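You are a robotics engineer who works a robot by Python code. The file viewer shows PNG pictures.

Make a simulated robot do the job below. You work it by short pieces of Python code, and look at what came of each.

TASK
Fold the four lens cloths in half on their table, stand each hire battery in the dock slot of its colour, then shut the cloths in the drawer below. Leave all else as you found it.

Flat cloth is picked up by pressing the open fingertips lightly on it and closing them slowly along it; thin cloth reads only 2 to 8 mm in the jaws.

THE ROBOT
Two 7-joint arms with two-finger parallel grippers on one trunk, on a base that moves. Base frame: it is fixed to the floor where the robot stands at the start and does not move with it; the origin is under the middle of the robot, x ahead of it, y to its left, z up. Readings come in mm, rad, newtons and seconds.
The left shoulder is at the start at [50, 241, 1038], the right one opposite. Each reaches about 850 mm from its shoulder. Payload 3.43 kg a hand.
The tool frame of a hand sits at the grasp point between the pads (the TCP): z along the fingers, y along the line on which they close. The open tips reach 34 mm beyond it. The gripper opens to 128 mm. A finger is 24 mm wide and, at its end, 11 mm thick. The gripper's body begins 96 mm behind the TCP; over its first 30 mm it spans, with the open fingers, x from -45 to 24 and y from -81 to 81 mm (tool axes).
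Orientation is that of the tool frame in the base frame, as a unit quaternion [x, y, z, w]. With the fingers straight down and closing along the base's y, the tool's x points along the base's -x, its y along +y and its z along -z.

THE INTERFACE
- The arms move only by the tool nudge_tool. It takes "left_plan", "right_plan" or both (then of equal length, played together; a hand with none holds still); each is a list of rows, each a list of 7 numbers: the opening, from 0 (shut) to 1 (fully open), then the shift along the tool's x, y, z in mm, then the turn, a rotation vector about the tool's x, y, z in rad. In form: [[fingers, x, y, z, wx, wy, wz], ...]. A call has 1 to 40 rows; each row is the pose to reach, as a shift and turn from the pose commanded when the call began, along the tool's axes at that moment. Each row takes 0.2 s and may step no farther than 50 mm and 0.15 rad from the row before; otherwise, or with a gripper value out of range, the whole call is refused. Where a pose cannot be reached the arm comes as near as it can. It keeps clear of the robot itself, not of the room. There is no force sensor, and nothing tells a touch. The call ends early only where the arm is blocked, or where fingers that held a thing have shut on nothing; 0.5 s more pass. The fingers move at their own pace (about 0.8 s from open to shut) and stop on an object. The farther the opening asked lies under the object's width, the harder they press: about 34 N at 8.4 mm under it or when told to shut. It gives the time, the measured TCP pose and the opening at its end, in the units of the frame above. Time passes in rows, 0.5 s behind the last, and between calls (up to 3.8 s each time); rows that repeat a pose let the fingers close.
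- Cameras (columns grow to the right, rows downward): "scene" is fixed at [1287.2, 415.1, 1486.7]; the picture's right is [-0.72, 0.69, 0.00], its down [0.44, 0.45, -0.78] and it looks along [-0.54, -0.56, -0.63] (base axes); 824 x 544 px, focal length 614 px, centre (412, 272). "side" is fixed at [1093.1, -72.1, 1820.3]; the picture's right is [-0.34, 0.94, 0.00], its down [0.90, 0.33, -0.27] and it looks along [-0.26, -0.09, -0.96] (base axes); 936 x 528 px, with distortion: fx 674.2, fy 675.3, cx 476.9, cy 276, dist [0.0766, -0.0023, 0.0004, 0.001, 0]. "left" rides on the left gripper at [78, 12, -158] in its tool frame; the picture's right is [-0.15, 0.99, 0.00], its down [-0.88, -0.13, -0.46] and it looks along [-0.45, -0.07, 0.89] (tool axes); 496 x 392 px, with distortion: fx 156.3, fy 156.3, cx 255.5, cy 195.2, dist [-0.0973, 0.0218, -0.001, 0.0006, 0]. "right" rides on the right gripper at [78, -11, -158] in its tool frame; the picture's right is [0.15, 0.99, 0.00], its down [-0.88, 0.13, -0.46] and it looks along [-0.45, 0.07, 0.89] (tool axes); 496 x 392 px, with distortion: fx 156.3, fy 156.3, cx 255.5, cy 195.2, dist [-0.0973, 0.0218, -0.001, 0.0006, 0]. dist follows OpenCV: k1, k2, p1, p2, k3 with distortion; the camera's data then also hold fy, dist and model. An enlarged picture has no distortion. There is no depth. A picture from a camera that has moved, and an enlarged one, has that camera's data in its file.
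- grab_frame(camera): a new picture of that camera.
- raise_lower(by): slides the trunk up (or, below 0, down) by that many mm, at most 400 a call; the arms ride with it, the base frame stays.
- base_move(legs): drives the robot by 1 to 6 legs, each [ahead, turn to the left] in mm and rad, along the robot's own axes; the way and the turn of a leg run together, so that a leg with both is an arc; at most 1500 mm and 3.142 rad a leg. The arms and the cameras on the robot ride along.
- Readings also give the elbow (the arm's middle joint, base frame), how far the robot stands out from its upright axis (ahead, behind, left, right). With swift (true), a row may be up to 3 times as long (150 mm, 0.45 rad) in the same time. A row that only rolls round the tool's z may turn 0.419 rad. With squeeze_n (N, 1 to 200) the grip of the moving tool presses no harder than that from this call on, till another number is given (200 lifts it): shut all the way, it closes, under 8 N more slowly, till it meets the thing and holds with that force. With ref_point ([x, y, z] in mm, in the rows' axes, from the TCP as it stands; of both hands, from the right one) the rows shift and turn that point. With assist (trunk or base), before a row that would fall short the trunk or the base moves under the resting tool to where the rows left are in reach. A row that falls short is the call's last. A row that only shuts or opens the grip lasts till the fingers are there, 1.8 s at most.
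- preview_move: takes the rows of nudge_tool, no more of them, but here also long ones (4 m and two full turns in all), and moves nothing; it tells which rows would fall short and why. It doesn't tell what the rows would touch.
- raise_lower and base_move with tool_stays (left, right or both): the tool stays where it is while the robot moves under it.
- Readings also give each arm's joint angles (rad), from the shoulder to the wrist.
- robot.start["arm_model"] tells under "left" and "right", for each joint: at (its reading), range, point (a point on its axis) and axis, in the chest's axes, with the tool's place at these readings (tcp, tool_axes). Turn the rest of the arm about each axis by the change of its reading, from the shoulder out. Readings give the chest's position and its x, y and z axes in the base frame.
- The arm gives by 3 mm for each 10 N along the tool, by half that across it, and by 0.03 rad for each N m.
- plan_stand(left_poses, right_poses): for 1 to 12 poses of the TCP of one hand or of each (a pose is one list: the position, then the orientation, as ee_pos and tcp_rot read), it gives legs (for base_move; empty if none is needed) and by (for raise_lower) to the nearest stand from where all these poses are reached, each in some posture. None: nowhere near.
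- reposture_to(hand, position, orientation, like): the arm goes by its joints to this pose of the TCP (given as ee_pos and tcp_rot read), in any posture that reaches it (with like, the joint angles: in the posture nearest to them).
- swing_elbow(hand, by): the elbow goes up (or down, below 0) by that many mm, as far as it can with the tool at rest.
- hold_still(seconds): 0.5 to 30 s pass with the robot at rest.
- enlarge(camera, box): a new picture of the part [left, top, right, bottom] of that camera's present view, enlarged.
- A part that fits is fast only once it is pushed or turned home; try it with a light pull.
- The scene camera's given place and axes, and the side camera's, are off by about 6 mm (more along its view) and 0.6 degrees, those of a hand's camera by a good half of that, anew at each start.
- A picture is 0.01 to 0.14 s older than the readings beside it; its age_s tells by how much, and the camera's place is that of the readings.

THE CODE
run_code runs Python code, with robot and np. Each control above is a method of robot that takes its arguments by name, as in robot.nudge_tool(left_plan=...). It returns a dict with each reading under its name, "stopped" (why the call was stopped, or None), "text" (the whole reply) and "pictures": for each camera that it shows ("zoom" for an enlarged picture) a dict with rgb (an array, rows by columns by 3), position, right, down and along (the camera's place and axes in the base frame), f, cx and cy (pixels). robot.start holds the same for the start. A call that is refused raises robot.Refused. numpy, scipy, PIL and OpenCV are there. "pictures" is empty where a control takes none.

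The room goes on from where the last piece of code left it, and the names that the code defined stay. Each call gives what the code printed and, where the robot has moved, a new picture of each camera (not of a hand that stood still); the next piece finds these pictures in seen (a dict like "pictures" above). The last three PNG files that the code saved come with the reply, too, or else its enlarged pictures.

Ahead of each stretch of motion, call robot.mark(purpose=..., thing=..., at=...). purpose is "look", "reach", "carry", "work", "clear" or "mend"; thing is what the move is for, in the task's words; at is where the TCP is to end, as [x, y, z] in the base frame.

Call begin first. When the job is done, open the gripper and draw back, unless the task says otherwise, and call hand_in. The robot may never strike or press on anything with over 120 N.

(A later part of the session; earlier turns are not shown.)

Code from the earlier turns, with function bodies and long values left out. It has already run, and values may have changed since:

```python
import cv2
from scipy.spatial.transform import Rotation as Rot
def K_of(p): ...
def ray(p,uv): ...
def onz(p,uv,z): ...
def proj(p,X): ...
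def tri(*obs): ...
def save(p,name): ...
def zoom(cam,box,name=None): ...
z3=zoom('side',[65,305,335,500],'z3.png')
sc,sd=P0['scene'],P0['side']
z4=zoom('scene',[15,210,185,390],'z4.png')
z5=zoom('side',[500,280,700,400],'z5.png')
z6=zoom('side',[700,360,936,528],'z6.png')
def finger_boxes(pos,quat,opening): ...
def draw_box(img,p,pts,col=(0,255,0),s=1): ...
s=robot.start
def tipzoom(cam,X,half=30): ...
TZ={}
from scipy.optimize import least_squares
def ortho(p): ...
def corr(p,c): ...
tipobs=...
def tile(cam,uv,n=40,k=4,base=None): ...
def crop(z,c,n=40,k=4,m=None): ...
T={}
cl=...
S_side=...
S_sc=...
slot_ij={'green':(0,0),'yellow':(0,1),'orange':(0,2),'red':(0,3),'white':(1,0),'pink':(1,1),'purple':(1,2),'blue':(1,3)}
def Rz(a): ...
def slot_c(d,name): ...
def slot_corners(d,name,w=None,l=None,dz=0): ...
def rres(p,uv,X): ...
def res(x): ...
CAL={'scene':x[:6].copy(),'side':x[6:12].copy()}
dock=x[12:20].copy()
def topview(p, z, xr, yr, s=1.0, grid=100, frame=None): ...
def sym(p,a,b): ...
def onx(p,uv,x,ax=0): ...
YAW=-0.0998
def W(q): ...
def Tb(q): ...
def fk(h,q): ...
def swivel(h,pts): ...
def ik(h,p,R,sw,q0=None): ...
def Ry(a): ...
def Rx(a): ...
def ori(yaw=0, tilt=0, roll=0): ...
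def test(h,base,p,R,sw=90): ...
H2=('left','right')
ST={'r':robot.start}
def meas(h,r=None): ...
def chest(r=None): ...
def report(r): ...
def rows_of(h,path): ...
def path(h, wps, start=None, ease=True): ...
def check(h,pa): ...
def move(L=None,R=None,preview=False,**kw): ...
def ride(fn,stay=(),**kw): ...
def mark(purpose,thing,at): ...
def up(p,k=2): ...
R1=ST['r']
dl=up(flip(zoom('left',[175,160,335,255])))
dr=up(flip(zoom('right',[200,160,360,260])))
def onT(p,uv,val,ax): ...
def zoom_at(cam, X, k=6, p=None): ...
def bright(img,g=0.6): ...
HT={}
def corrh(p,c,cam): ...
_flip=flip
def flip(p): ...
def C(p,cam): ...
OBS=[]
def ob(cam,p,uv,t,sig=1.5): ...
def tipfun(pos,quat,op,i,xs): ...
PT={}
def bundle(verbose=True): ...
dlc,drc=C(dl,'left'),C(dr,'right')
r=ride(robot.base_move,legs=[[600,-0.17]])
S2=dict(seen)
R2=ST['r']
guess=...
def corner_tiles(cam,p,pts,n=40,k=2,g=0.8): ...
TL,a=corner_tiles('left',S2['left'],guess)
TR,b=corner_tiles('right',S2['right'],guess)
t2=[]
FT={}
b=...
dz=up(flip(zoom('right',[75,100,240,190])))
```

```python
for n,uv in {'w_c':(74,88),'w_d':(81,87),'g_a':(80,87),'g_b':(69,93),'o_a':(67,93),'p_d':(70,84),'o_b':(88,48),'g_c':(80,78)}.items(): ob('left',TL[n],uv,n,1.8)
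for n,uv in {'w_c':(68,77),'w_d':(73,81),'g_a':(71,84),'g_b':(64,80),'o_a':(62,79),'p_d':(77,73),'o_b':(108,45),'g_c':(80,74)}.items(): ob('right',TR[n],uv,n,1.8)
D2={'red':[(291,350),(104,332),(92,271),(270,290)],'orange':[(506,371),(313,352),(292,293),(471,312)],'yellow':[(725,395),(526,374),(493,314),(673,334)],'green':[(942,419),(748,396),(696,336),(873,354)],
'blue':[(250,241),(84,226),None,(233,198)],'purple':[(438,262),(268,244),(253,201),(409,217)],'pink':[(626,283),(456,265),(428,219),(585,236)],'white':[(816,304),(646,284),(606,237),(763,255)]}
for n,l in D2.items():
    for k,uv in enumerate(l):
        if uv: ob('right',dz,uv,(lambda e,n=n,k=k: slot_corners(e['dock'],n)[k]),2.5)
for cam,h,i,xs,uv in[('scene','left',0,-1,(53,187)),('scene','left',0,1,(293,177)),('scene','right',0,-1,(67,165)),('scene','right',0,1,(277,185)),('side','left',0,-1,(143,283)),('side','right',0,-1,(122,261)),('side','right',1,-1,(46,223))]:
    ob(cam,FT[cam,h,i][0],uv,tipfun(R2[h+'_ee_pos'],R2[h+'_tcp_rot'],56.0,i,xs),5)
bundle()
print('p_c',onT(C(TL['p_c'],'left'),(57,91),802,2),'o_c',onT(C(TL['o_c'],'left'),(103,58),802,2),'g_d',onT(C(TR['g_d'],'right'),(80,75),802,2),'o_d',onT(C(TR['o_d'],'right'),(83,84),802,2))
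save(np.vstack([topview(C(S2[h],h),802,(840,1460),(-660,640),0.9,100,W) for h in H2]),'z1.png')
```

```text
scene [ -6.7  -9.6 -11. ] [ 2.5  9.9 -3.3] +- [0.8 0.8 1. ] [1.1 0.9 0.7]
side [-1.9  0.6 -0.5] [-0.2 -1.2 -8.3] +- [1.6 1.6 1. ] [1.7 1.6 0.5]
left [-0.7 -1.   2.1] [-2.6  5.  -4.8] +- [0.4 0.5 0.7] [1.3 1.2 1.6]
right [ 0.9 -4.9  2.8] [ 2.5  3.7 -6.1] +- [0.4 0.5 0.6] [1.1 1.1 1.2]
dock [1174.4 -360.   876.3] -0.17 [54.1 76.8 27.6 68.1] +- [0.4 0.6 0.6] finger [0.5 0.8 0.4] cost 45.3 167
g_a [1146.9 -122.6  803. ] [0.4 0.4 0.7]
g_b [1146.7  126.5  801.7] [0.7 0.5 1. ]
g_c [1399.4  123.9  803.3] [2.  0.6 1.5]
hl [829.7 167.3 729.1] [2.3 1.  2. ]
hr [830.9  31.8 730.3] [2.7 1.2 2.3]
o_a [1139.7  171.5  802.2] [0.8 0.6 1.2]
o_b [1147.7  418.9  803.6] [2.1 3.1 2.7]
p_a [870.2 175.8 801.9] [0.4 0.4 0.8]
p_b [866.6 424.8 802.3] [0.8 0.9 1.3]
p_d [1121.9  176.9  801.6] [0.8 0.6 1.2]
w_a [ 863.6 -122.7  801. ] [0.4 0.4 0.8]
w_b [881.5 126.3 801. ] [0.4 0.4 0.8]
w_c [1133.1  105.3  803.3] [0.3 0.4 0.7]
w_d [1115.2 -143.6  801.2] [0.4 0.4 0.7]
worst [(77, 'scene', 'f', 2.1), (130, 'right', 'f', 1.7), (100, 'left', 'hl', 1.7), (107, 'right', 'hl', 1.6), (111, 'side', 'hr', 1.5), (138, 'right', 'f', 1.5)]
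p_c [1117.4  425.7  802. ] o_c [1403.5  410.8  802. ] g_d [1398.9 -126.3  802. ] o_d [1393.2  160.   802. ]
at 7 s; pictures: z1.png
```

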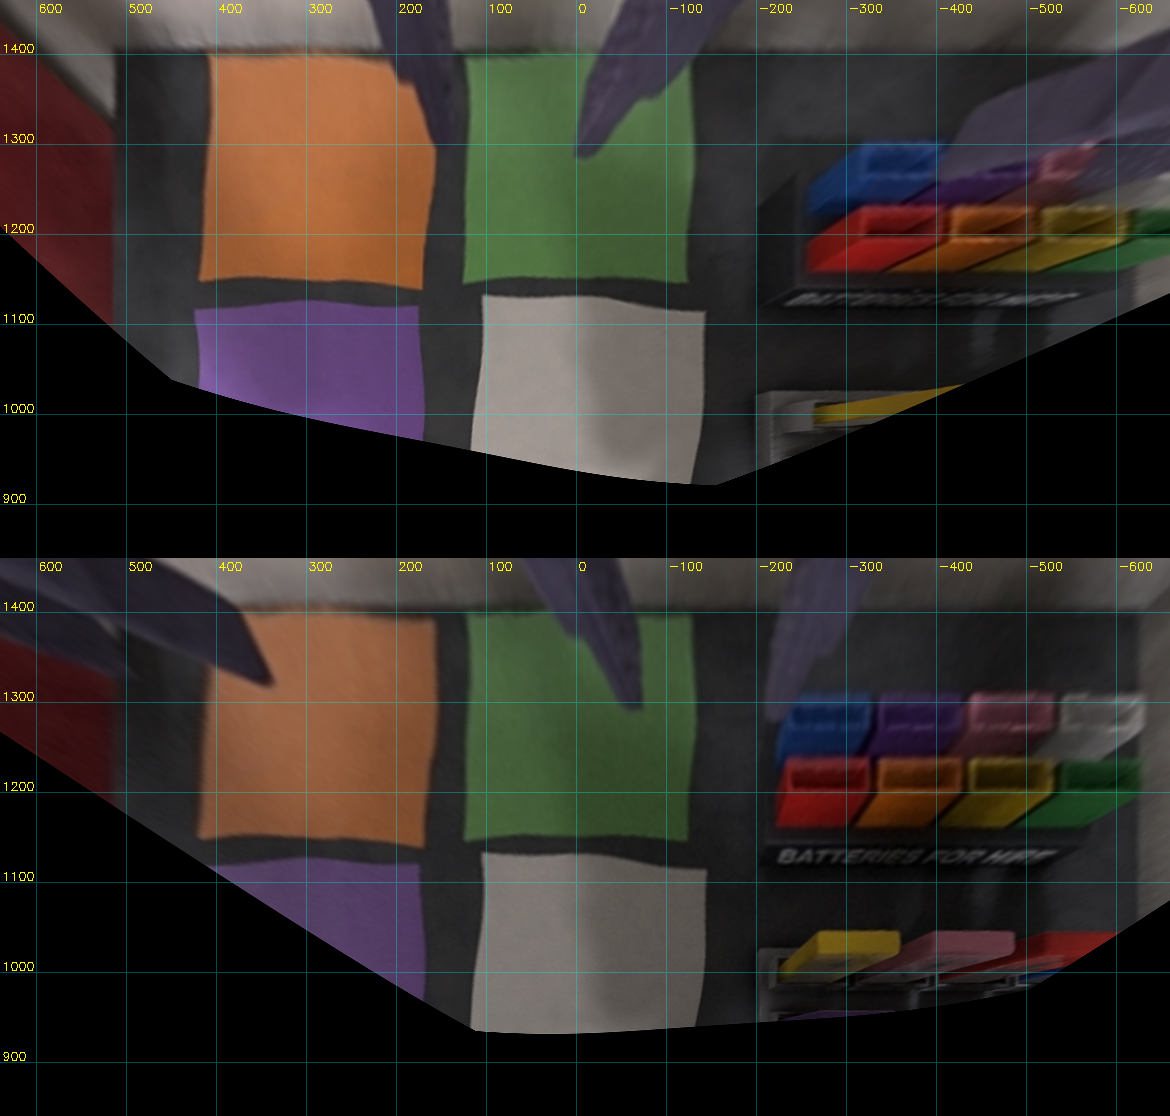

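```python
class Cl:
    def __init__(s,a,b,c,d):  # near-right, near-left, far-left, far-right
        a,b,c,d=[np.array(q,float)[:2] for q in(a,b,c,d)]
        s.c=(a+b+c+d)/4; e1=(c+d-a-b); e2=(b+c-a-d); s.yaw=np.degrees(np.arctan2(e1[1]-e2[0],e1[0]+e2[1])); s.R=Rz(np.radians(s.yaw))
    def __call__(s,a,b,z): return np.array([s.c[0],s.c[1],0])+s.R@np.array([a,b,z],float)
white=Cl(*[Tb(PT[k]) for k in('w_a','w_b','w_c','w_d')]); print(white.c,white.yaw)
SG={'left':1,'right':-1}
Ow=ori(white.yaw,0)
pl={h:path(h,[(7,white(116,SG[h]*91,868),Ow,52),(4,white(116,SG[h]*91,834.5),Ow,52)]) for h in H2}
move(pl['left'],pl['right'],preview=True)
# check the later poses too
chk={h:[(white(116,SG[h]*78,835),Ow,0),(white(0,SG[h]*78,915),Ow,0),(white(-95,SG[h]*78,850),Ow,0),(white(-115,SG[h]*90,900),Ow,50)] for h in H2}
move(chk['left'],chk['right'],preview=True)
```

```text
[998.4  -8.7] -4.429931335904414
{'left': (np.float64(28.8), 0.112), 'right': (np.float64(29.1), 0.112)} every row is in reach
{'left': (np.float64(182.3), 0.524), 'right': (np.float64(183.8), 0.524)} every row is in reach
at 7 s; pictures: scene, side
```

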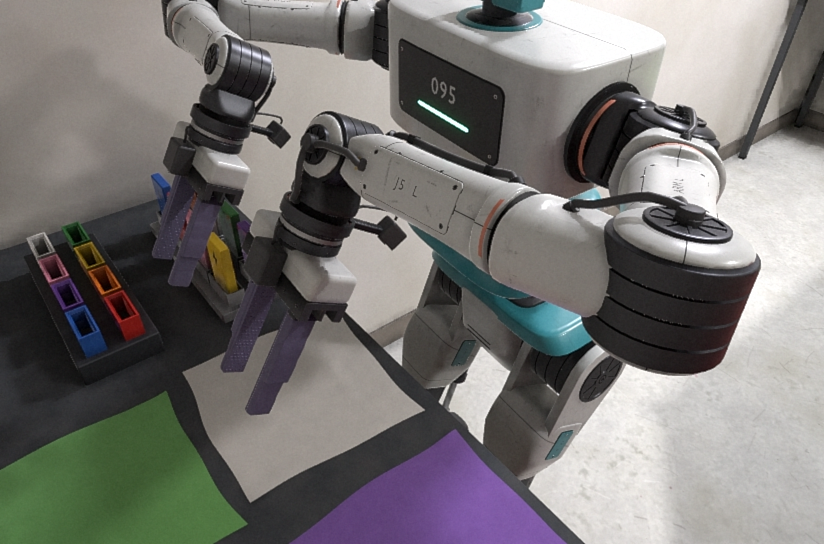

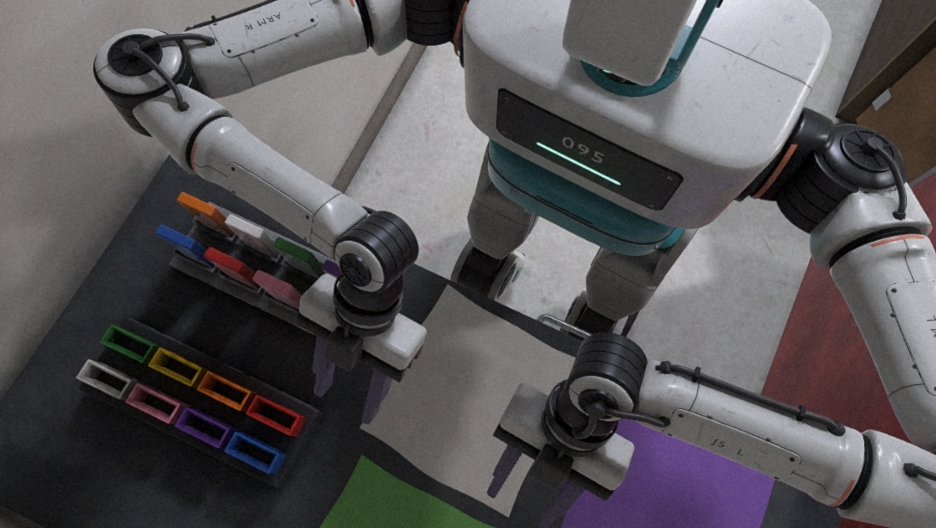

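```python
mark('reach','white lens cloth',white(116,91,834.5))
r=move(pl['left'],pl['right'])
def look(cam,Xt,k=3,name=None,g=0.85,s=None):
    z=zoom_at(cam,W(Xt),k)
    if cam in H2: z=up(z,s or 1.6)
    if name: save(bright(z['rgb'],g),name)
    return C(z,cam)
z=look('scene',white(90,0,820),3,'z1.png')
```

```text
L [1120.2   71.8  835.2] d [-0.8 -1.3  0.7] rot err mrad [ 2. -0.  3.] open 51.9 elbow [ 979.  328. 1141.] sw 97
R [1108.  -108.2  835.2] d [1.  0.1 0.7] rot err mrad [-0. -4.  1.] open 49.0 elbow [ 931. -348. 1113.] sw 88
t 10.3 chest [ 613.8   11.  1168.4] hd -3.74 out [550.0, 280.0, 410.0, 400.0]
at 10 s; pictures: scene, right, left, side, z1.png
```

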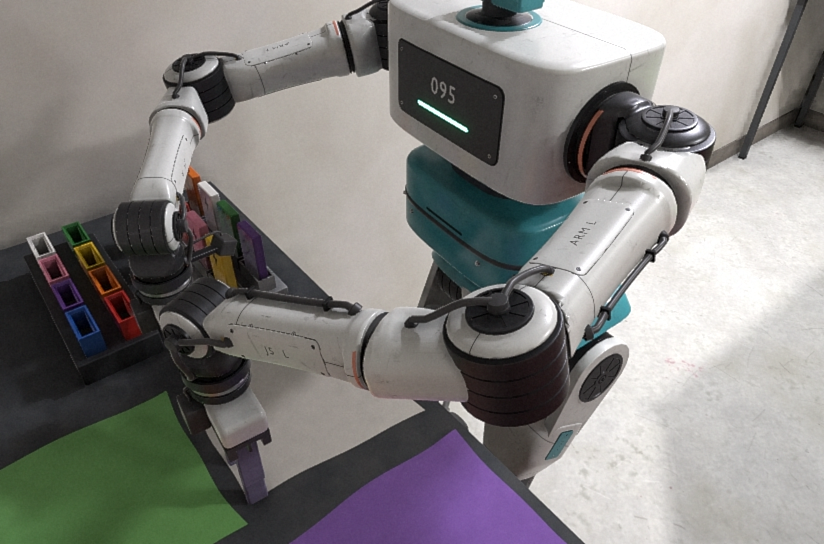

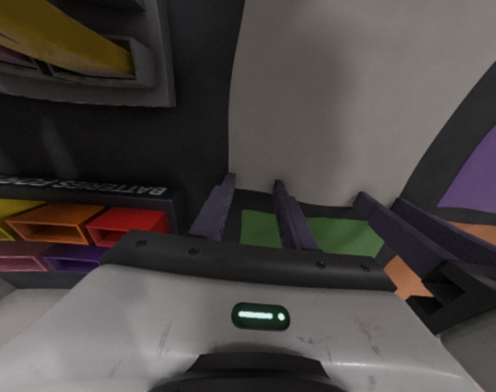

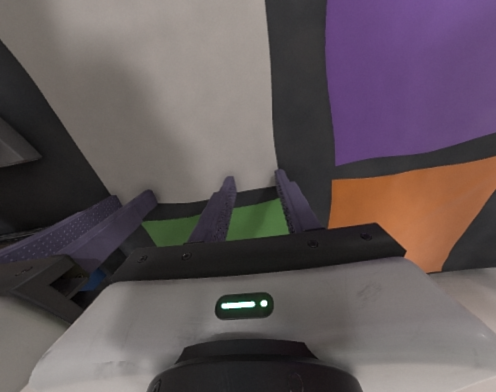

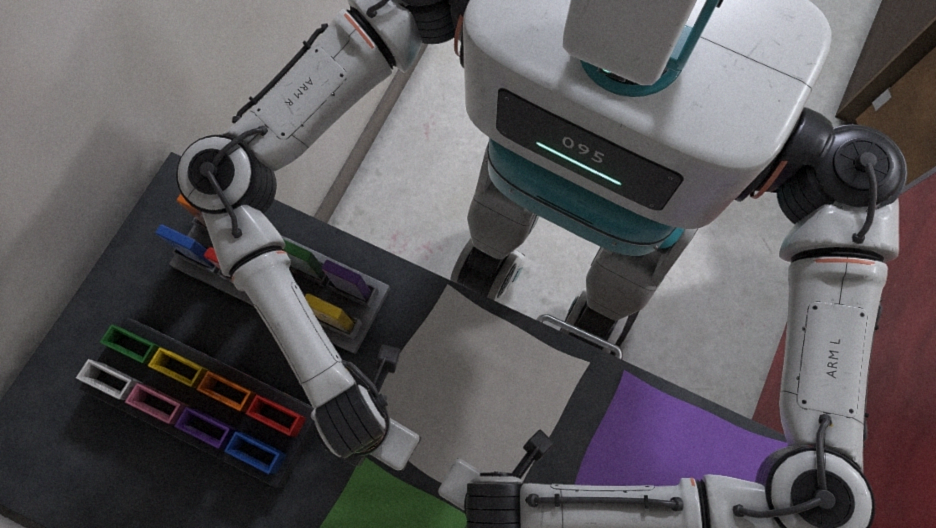

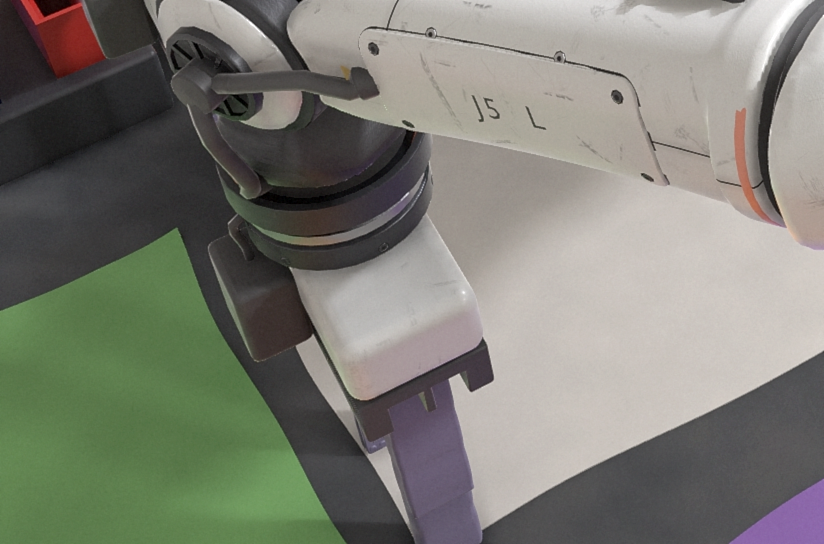

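```python
mark('work','white lens cloth',white(116,78,834))
ops=[46,40,34,28,22,16,8,0]
def pinch_rows(cl_,a,b0,b1,z,O,ops,h,o0=52):
    return [(cl_(a,SG[h]*(b0+(b1-b0)*min(1,(o0-o)/(o0-8))),z),O,o) for o in ops]
pl={h:pinch_rows(white,116,91,78,833.6,Ow,ops,h) for h in H2}
r=move(pl['left'],pl['right'])
def hands(k=3,g=0.8,off=(0,0,20),name='z1.png'):
    ims=[];out={}
    for h in H2:
        p,R=meas(h); z=up(zoom_at(h,W(p+R@np.array(off)),k),1.4); out[h]=C(z,h); ims.append(bright(z['rgb'],g))
    save(np.hstack(ims),name); return out
hz=hands(2.5)
```

```text
L [1120.1   60.5  835.2] d [0.1 0.4 1.6] rot err mrad [0. 0. 1.] open 7.5 elbow [ 982.  316. 1144.] sw 98
R [1109.   -95.4  835.1] d [1.  0.  1.5] rot err mrad [ 2. -4.  3.] open 9.6 elbow [ 935. -337. 1112.] sw 88
t 17.1 chest [ 613.5   11.2 1167.5] hd -3.74 out [550.0, 280.0, 400.0, 390.0]
at 17 s; pictures: scene, right, left, side, z1.png
```

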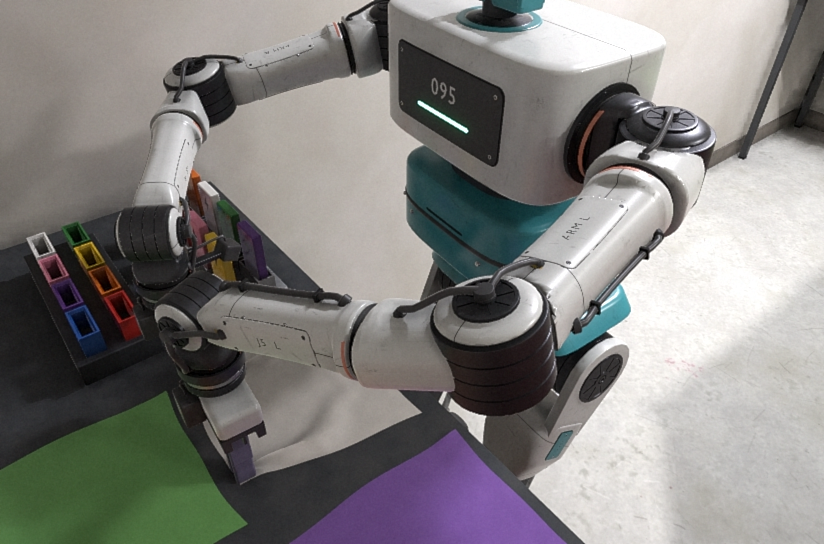

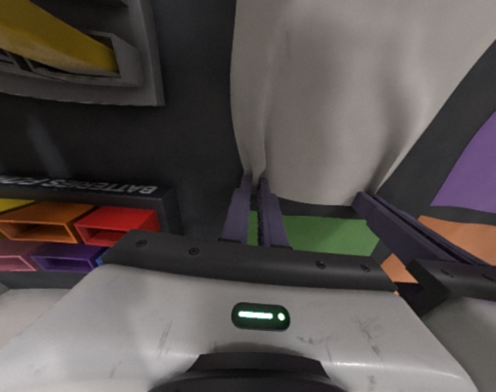

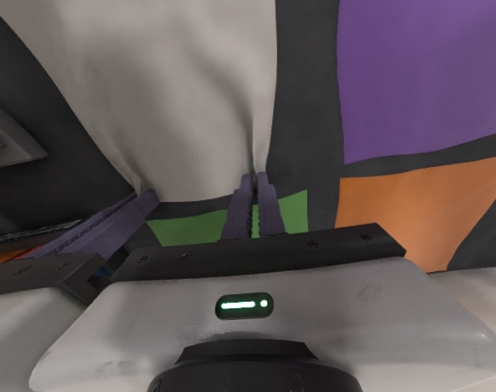

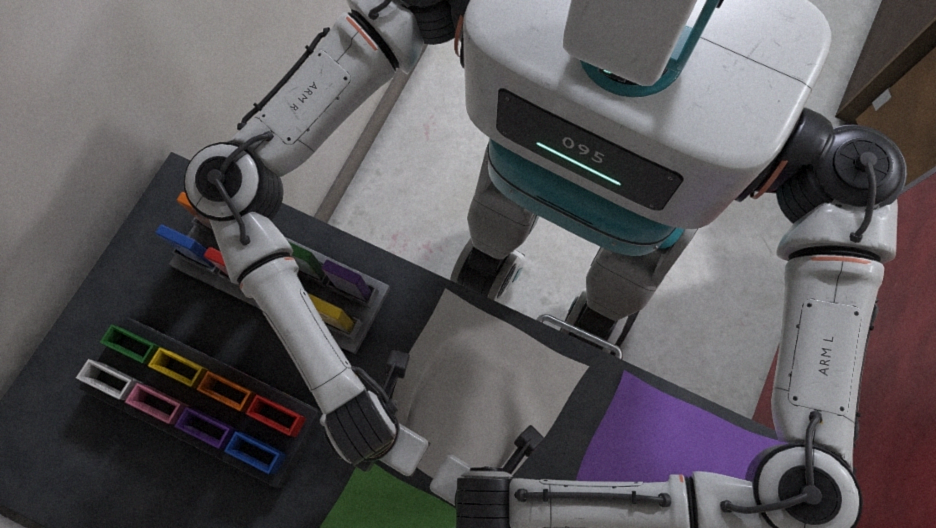

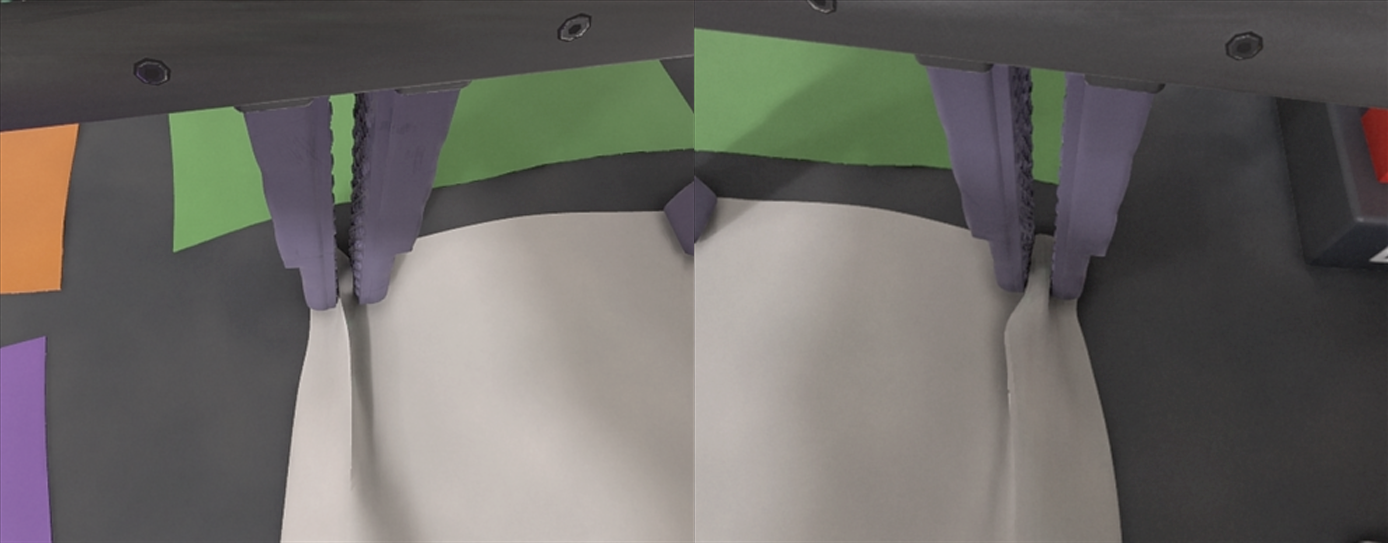

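```python
sdn=C(seen['side'],'side')
nc=onT(sdn,[(446,288.5),(590,367)],801.5,2); print(nc,[(white.R.T@(q-white(0,0,0))) for q in nc])
mark('work','white lens cloth',white(-85,78,852))
def arc(cl_,h,pts,O,o=0):
    return path(h,[(n,cl_(a,SG[h]*b,z),O,o) for n,a,b,z in pts])
pts=[(3,103,78,870),(4,45,78,915),(3,-5,78,920),(4,-62,78,886),(3,-85,78,856)]
pl={h:arc(white,h,pts,Ow) for h in H2}
r=move(pl['left'],pl['right'])
z=look('scene',white(-60,0,820),3,'z2.png'); hz=hands(2)
```

```text
[[ 871.3 -121.2  801.5]
 [ 888.2  128.5  801.5]] [array([-118. , -122.1,  801.5]), array([-120.5,  128.2,  801.5])]
L [919.1  75.  856.1] d [-0.6 -0.6  0.1] rot err mrad [4. 2. 3.] open 2.0 elbow [ 967.  365. 1158.] sw 97
R [908.2 -79.  855.8] d [ 0.6  0.9 -0.2] rot err mrad [-0. -2.  3.] open 9.3 elbow [ 915. -379. 1110.] sw 86
t 20.9 chest [ 614.1   11.  1169.4] hd -3.74 out [390.0, 280.0, 440.0, 430.0]
at 21 s; pictures: scene, right, left, side, z2.png, z1.png
```

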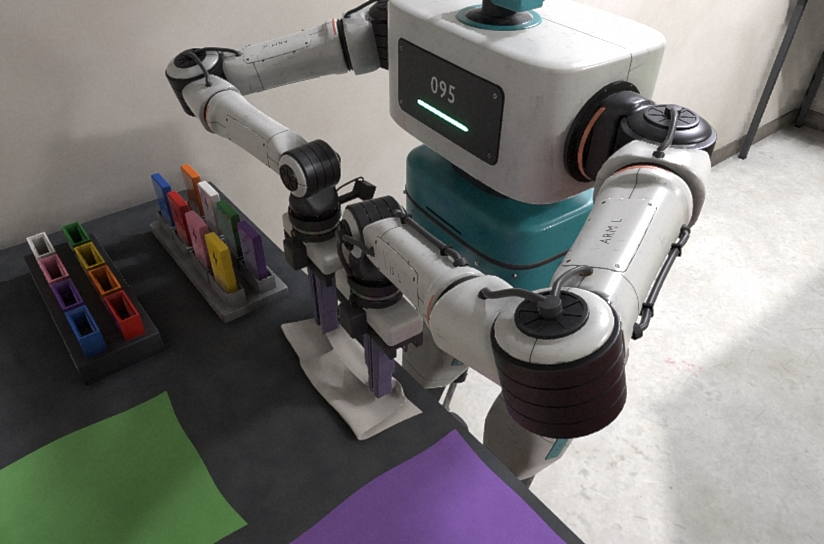

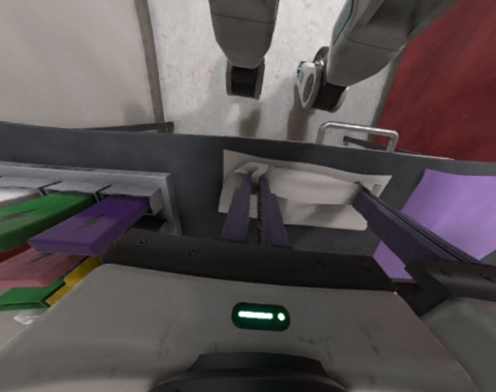

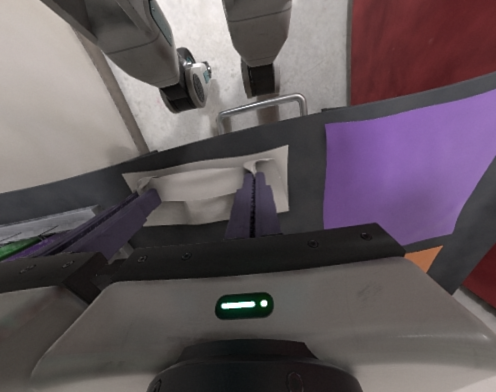

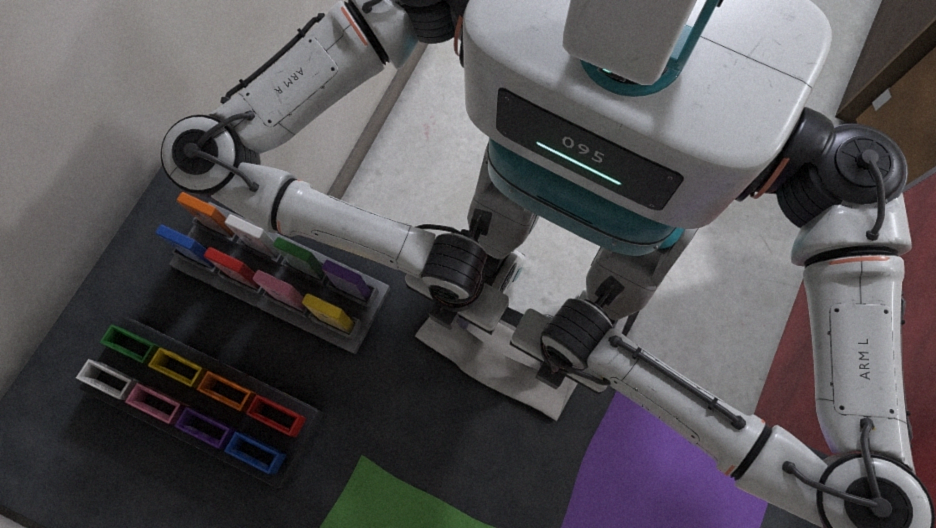

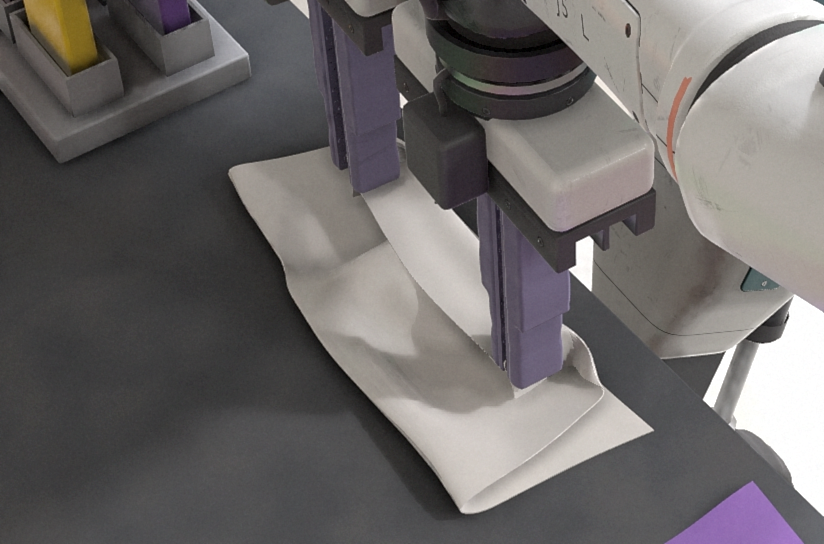

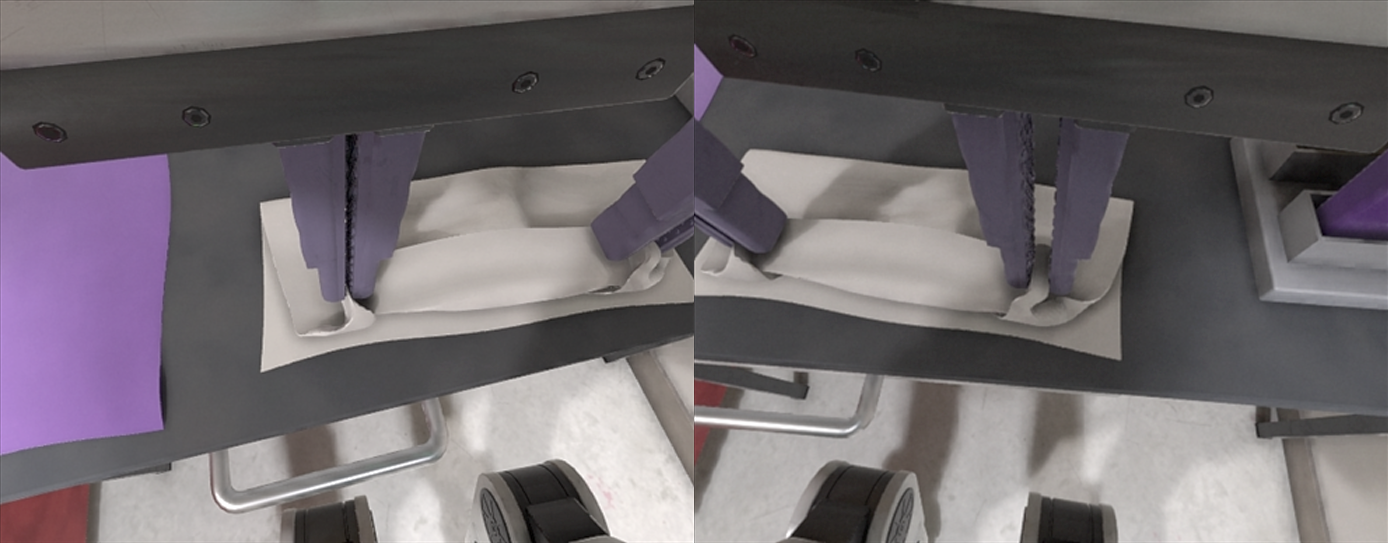

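```python
def loc(cl_,q): return (np.atleast_2d(q)-cl_(0,0,0))@cl_.R
print('fold',loc(white,onT(z,[(230,175),(287,275),(350,380),(468,512)],805,2)))
print('near-left',loc(white,onT(z,[(655,431)],801.5,2)))
print('curl',tri((z,(603,395)),(hz['left'],(296,334))),loc(white,Tb(tri((z,(603,395)),(hz['left'],(296,334)))[0])))
print('near edge L cam',loc(white,onT(hz['left'],[(261,373),(400,340),(500,330),(600,315)],801.5,2)))
print('near edge R cam',loc(white,onT(hz['right'],[(1121-694,360),(900-694,322)],801.5,2)))
zz=look('scene',white(-70,60,820),6,'z2.png',1.2)
zs_=look('side',white(-50,0,810),4,'z3.png',0.7)
```

```text
fold [[ -30.7 -128.2  805. ]
 [ -24.3  -48.1  805. ]
 [ -19.4   27.5  805. ]
 [ -28.1  120.7  805. ]]
near-left [[-121.9  127.6  801.5]]
curl (array([904.3,  14.9, 813.2]), [0.3, 0.3]) [[-108.6  105.5  813.2]]
near edge L cam [[-123.2  126.3  801.5]
 [-116.8   52.1  801.5]
 [-119.3   -2.4  801.5]
 [-119.1  -59.5  801.5]]
near edge R cam [[-120.4 -124.1  801.5]
 [-118.2   -5.3  801.5]]
at 21 s; pictures: z2.png, z3.png
```

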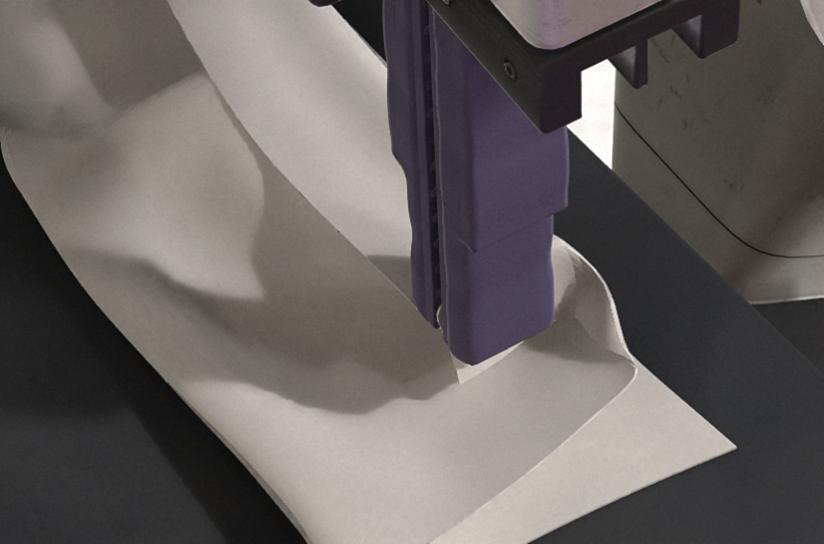

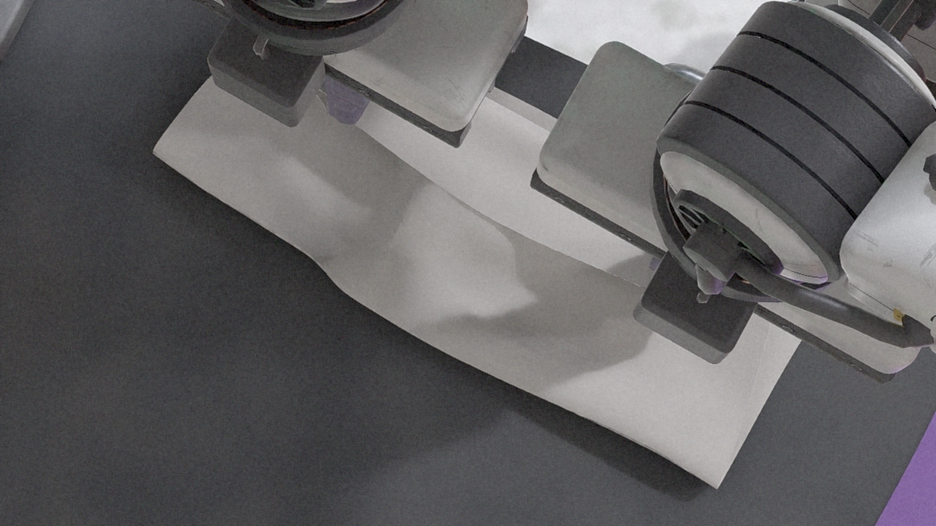

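```python
def tip(cl_,a,b,z,tilt,yaw=0):
    O=ori(cl_.yaw+yaw,tilt); return cl_(a,b,z)-34*O[:,2],O
def tpath(cl_,h,pts,**k):
    return path(h,[(n,*tip(cl_,a,SG[h]*b,z,t),o) for n,a,b,z,t,o in pts],**k)
pts=[(3,-45,78,862,8,0),(3,0,78,880,18,0),(4,-38,78,826,25,0)]
pl={h:tpath(white,h,pts) for h in H2}
move(pl['left'],pl['right'],preview=True)
mark('mend','white lens cloth',pl['left'][-1][0])
r=move(pl['left'],pl['right'])
z=look('scene',white(-50,0,820),3.5,'z2.png'); hz=hands(2)
zs_=look('side',white(-50,0,810),4,'z3.png',0.7)
```

```text
{'left': (np.float64(23.9), 0.064), 'right': (np.float64(23.9), 0.064)} every row is in reach
L [951.9  72.1 857.3] d [-0.3 -1.   0.5] rot err mrad [10.  4. -1.] open 2.0 elbow [ 974.  345. 1154.] sw 98
R [940.7 -81.5 856.4] d [ 0.6  0.9 -0.4] rot err mrad [ 3. -1. -3.] open 9.3 elbow [ 927. -358. 1113.] sw 90
t 23.5 chest [ 614.1   10.9 1169.7] hd -3.74 out [400.0, 280.0, 420.0, 410.0]
at 23 s; pictures: scene, right, left, side, z2.png, z1.png, z3.png
```

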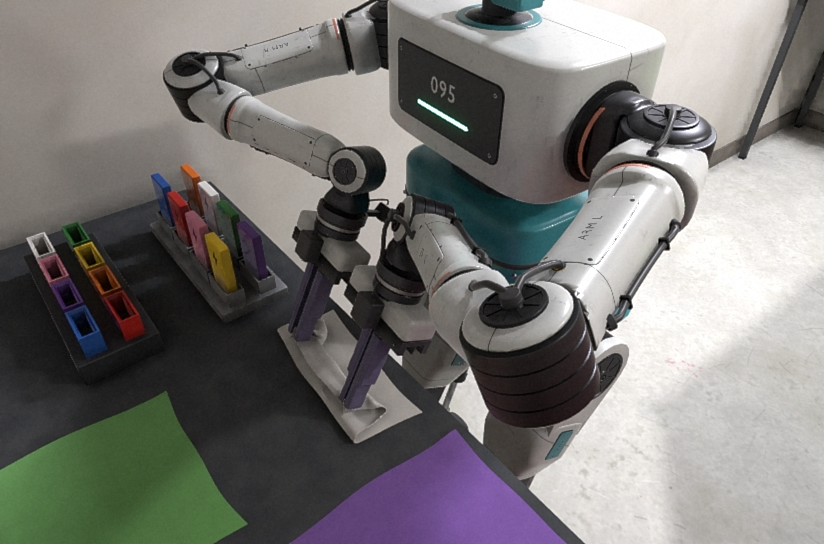

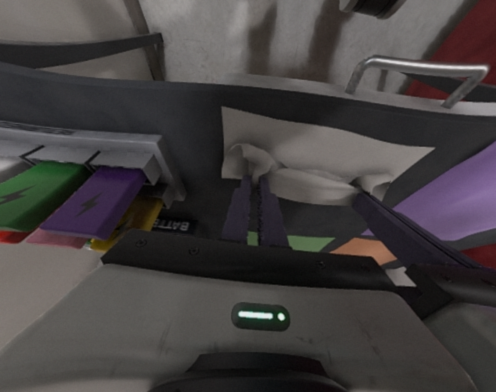

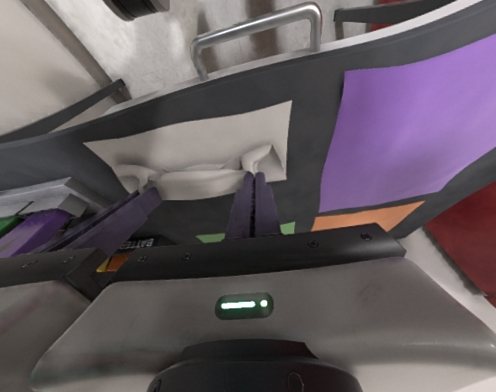

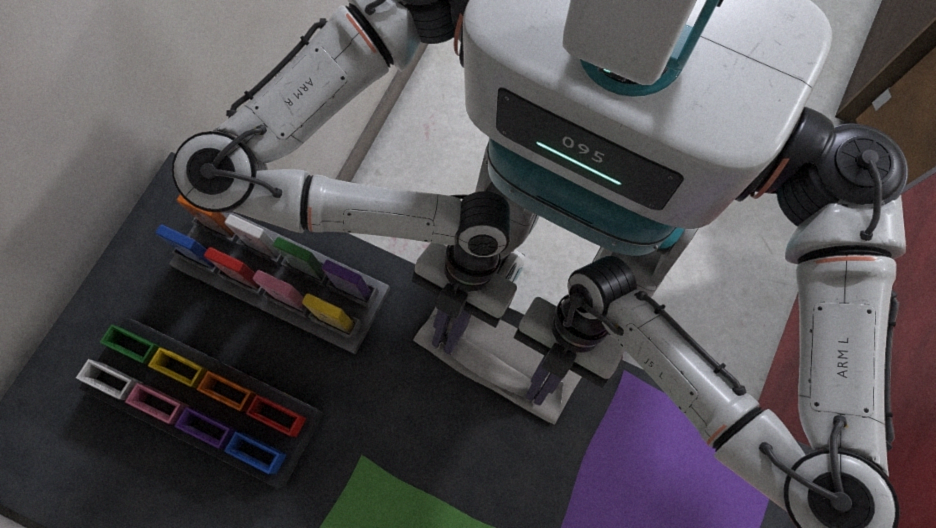

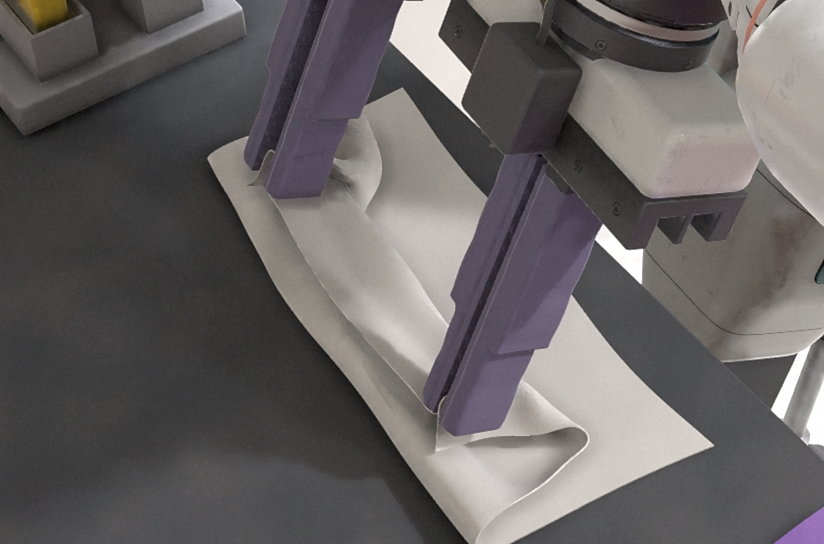

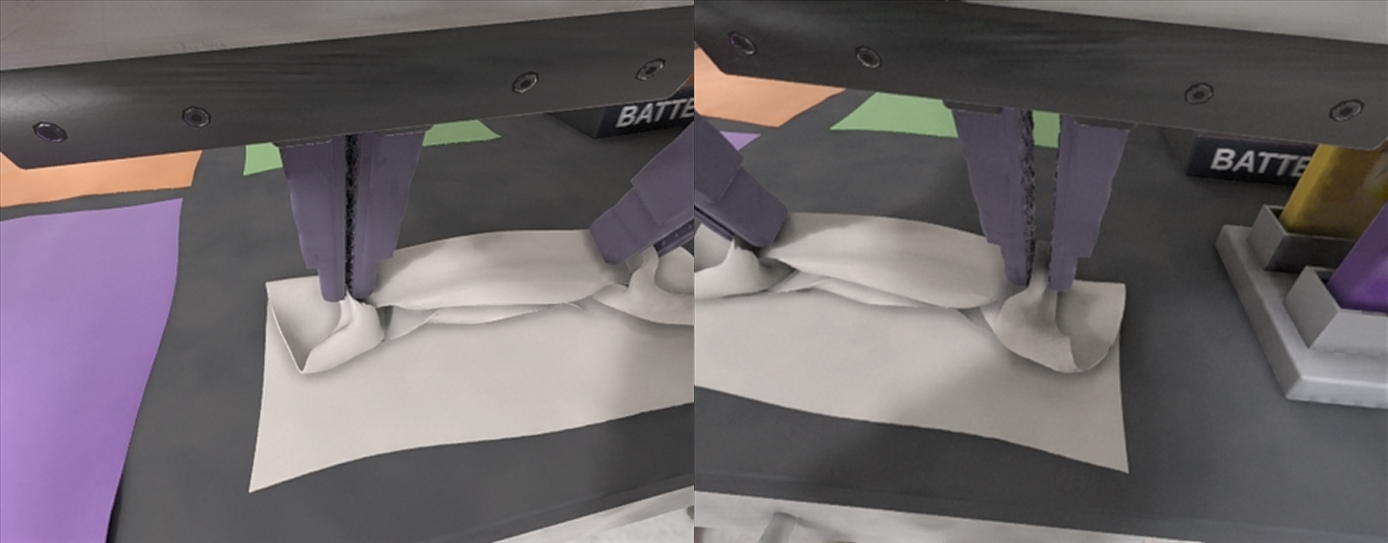

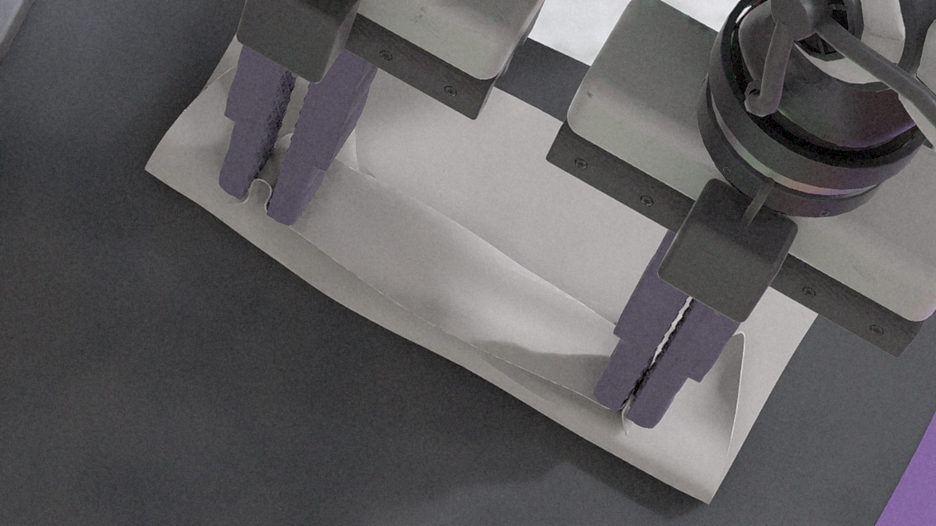

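```python
pts=[(3,-35,78,890,20,0),(4,-15,78,1010,8,0),(4,55,78,1062,0,0)]
pl={h:tpath(white,h,pts) for h in H2}
move(pl['left'],pl['right'],preview=True)
mark('mend','white lens cloth',pl['left'][-1][0])
r=move(pl['left'],pl['right'])
z=look('scene',white(30,0,900),2,'z2.png')
```

```text
{'left': (np.float64(35.1), 0.058), 'right': (np.float64(35.1), 0.058)} every row is in reach
L [1059.6   64.9 1095.8] d [ 0.4  0.  -0.2] rot err mrad [6. 1. 5.] open 2.0 elbow [ 960.  342. 1267.] sw 94
R [1047.3  -89.5 1096.3] d [0.1 1.2 0.3] rot err mrad [-4. -2. -1.] open 9.3 elbow [ 918. -353. 1265.] sw 94
t 26.1 chest [ 614.1   11.  1168.9] hd -3.74 out [490.0, 280.0, 410.0, 400.0]
at 27 s; pictures: scene, right, left, side, z2.png
```

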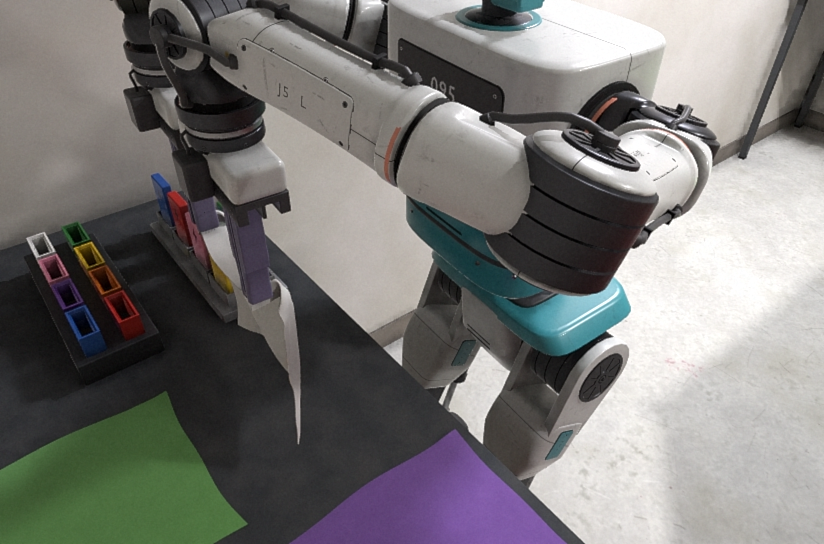

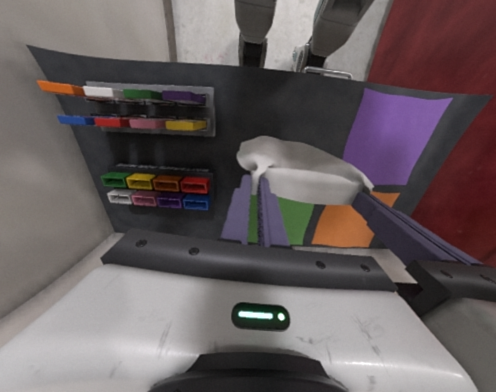

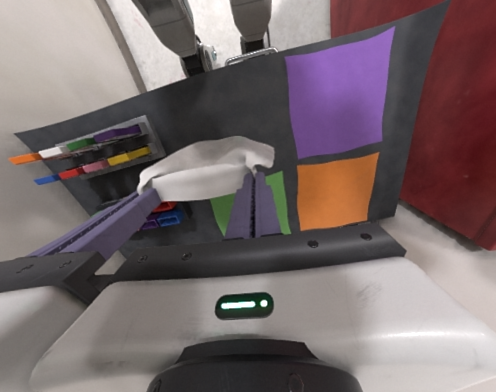

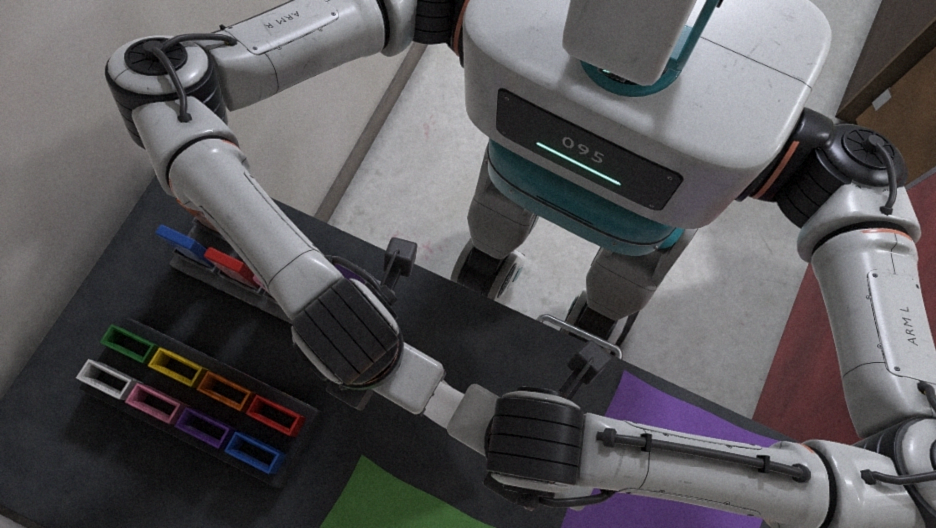

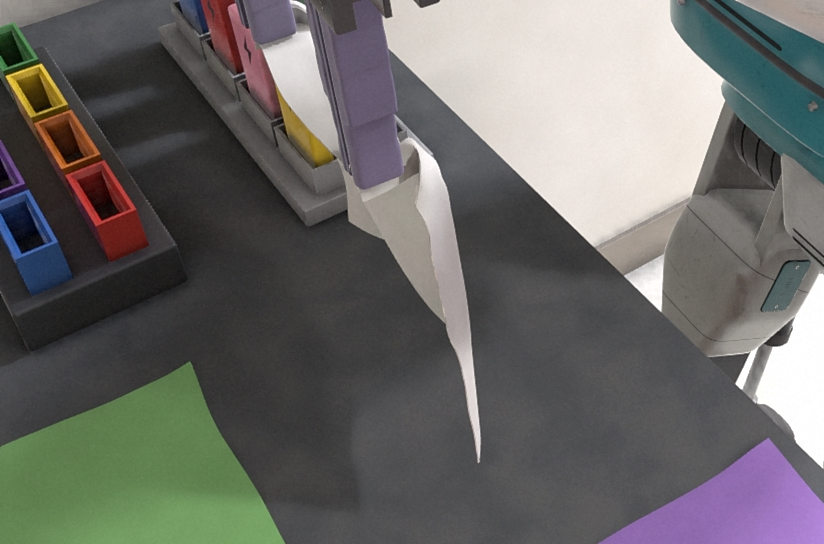

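```python
def onC(cl_,p,uv,val,ax):
    r=Tb(ray(p,uv))@cl_.R;o=loc(cl_,Tb(p['position']))[0]; return o+r*((val-o[ax])/r[:,ax:ax+1])
print(onC(white,z,[(479,462)],122,1),onC(white,z,[(349,225)],-122,1))
S3=dict(seen); R3=ST['r']
rk=up(flip(zoom('right',[30,70,225,145]))); dk=up(flip(zoom('right',[90,150,225,220])))
save(bright(rk['rgb'],.8),'z1.png'); save(bright(dk['rgb'],.8),'z2.png')
```

```text
[[ 39.6 122.  855.2]] [[  23.6 -122.   848.6]]
at 29 s; pictures: z1.png, z2.png
```

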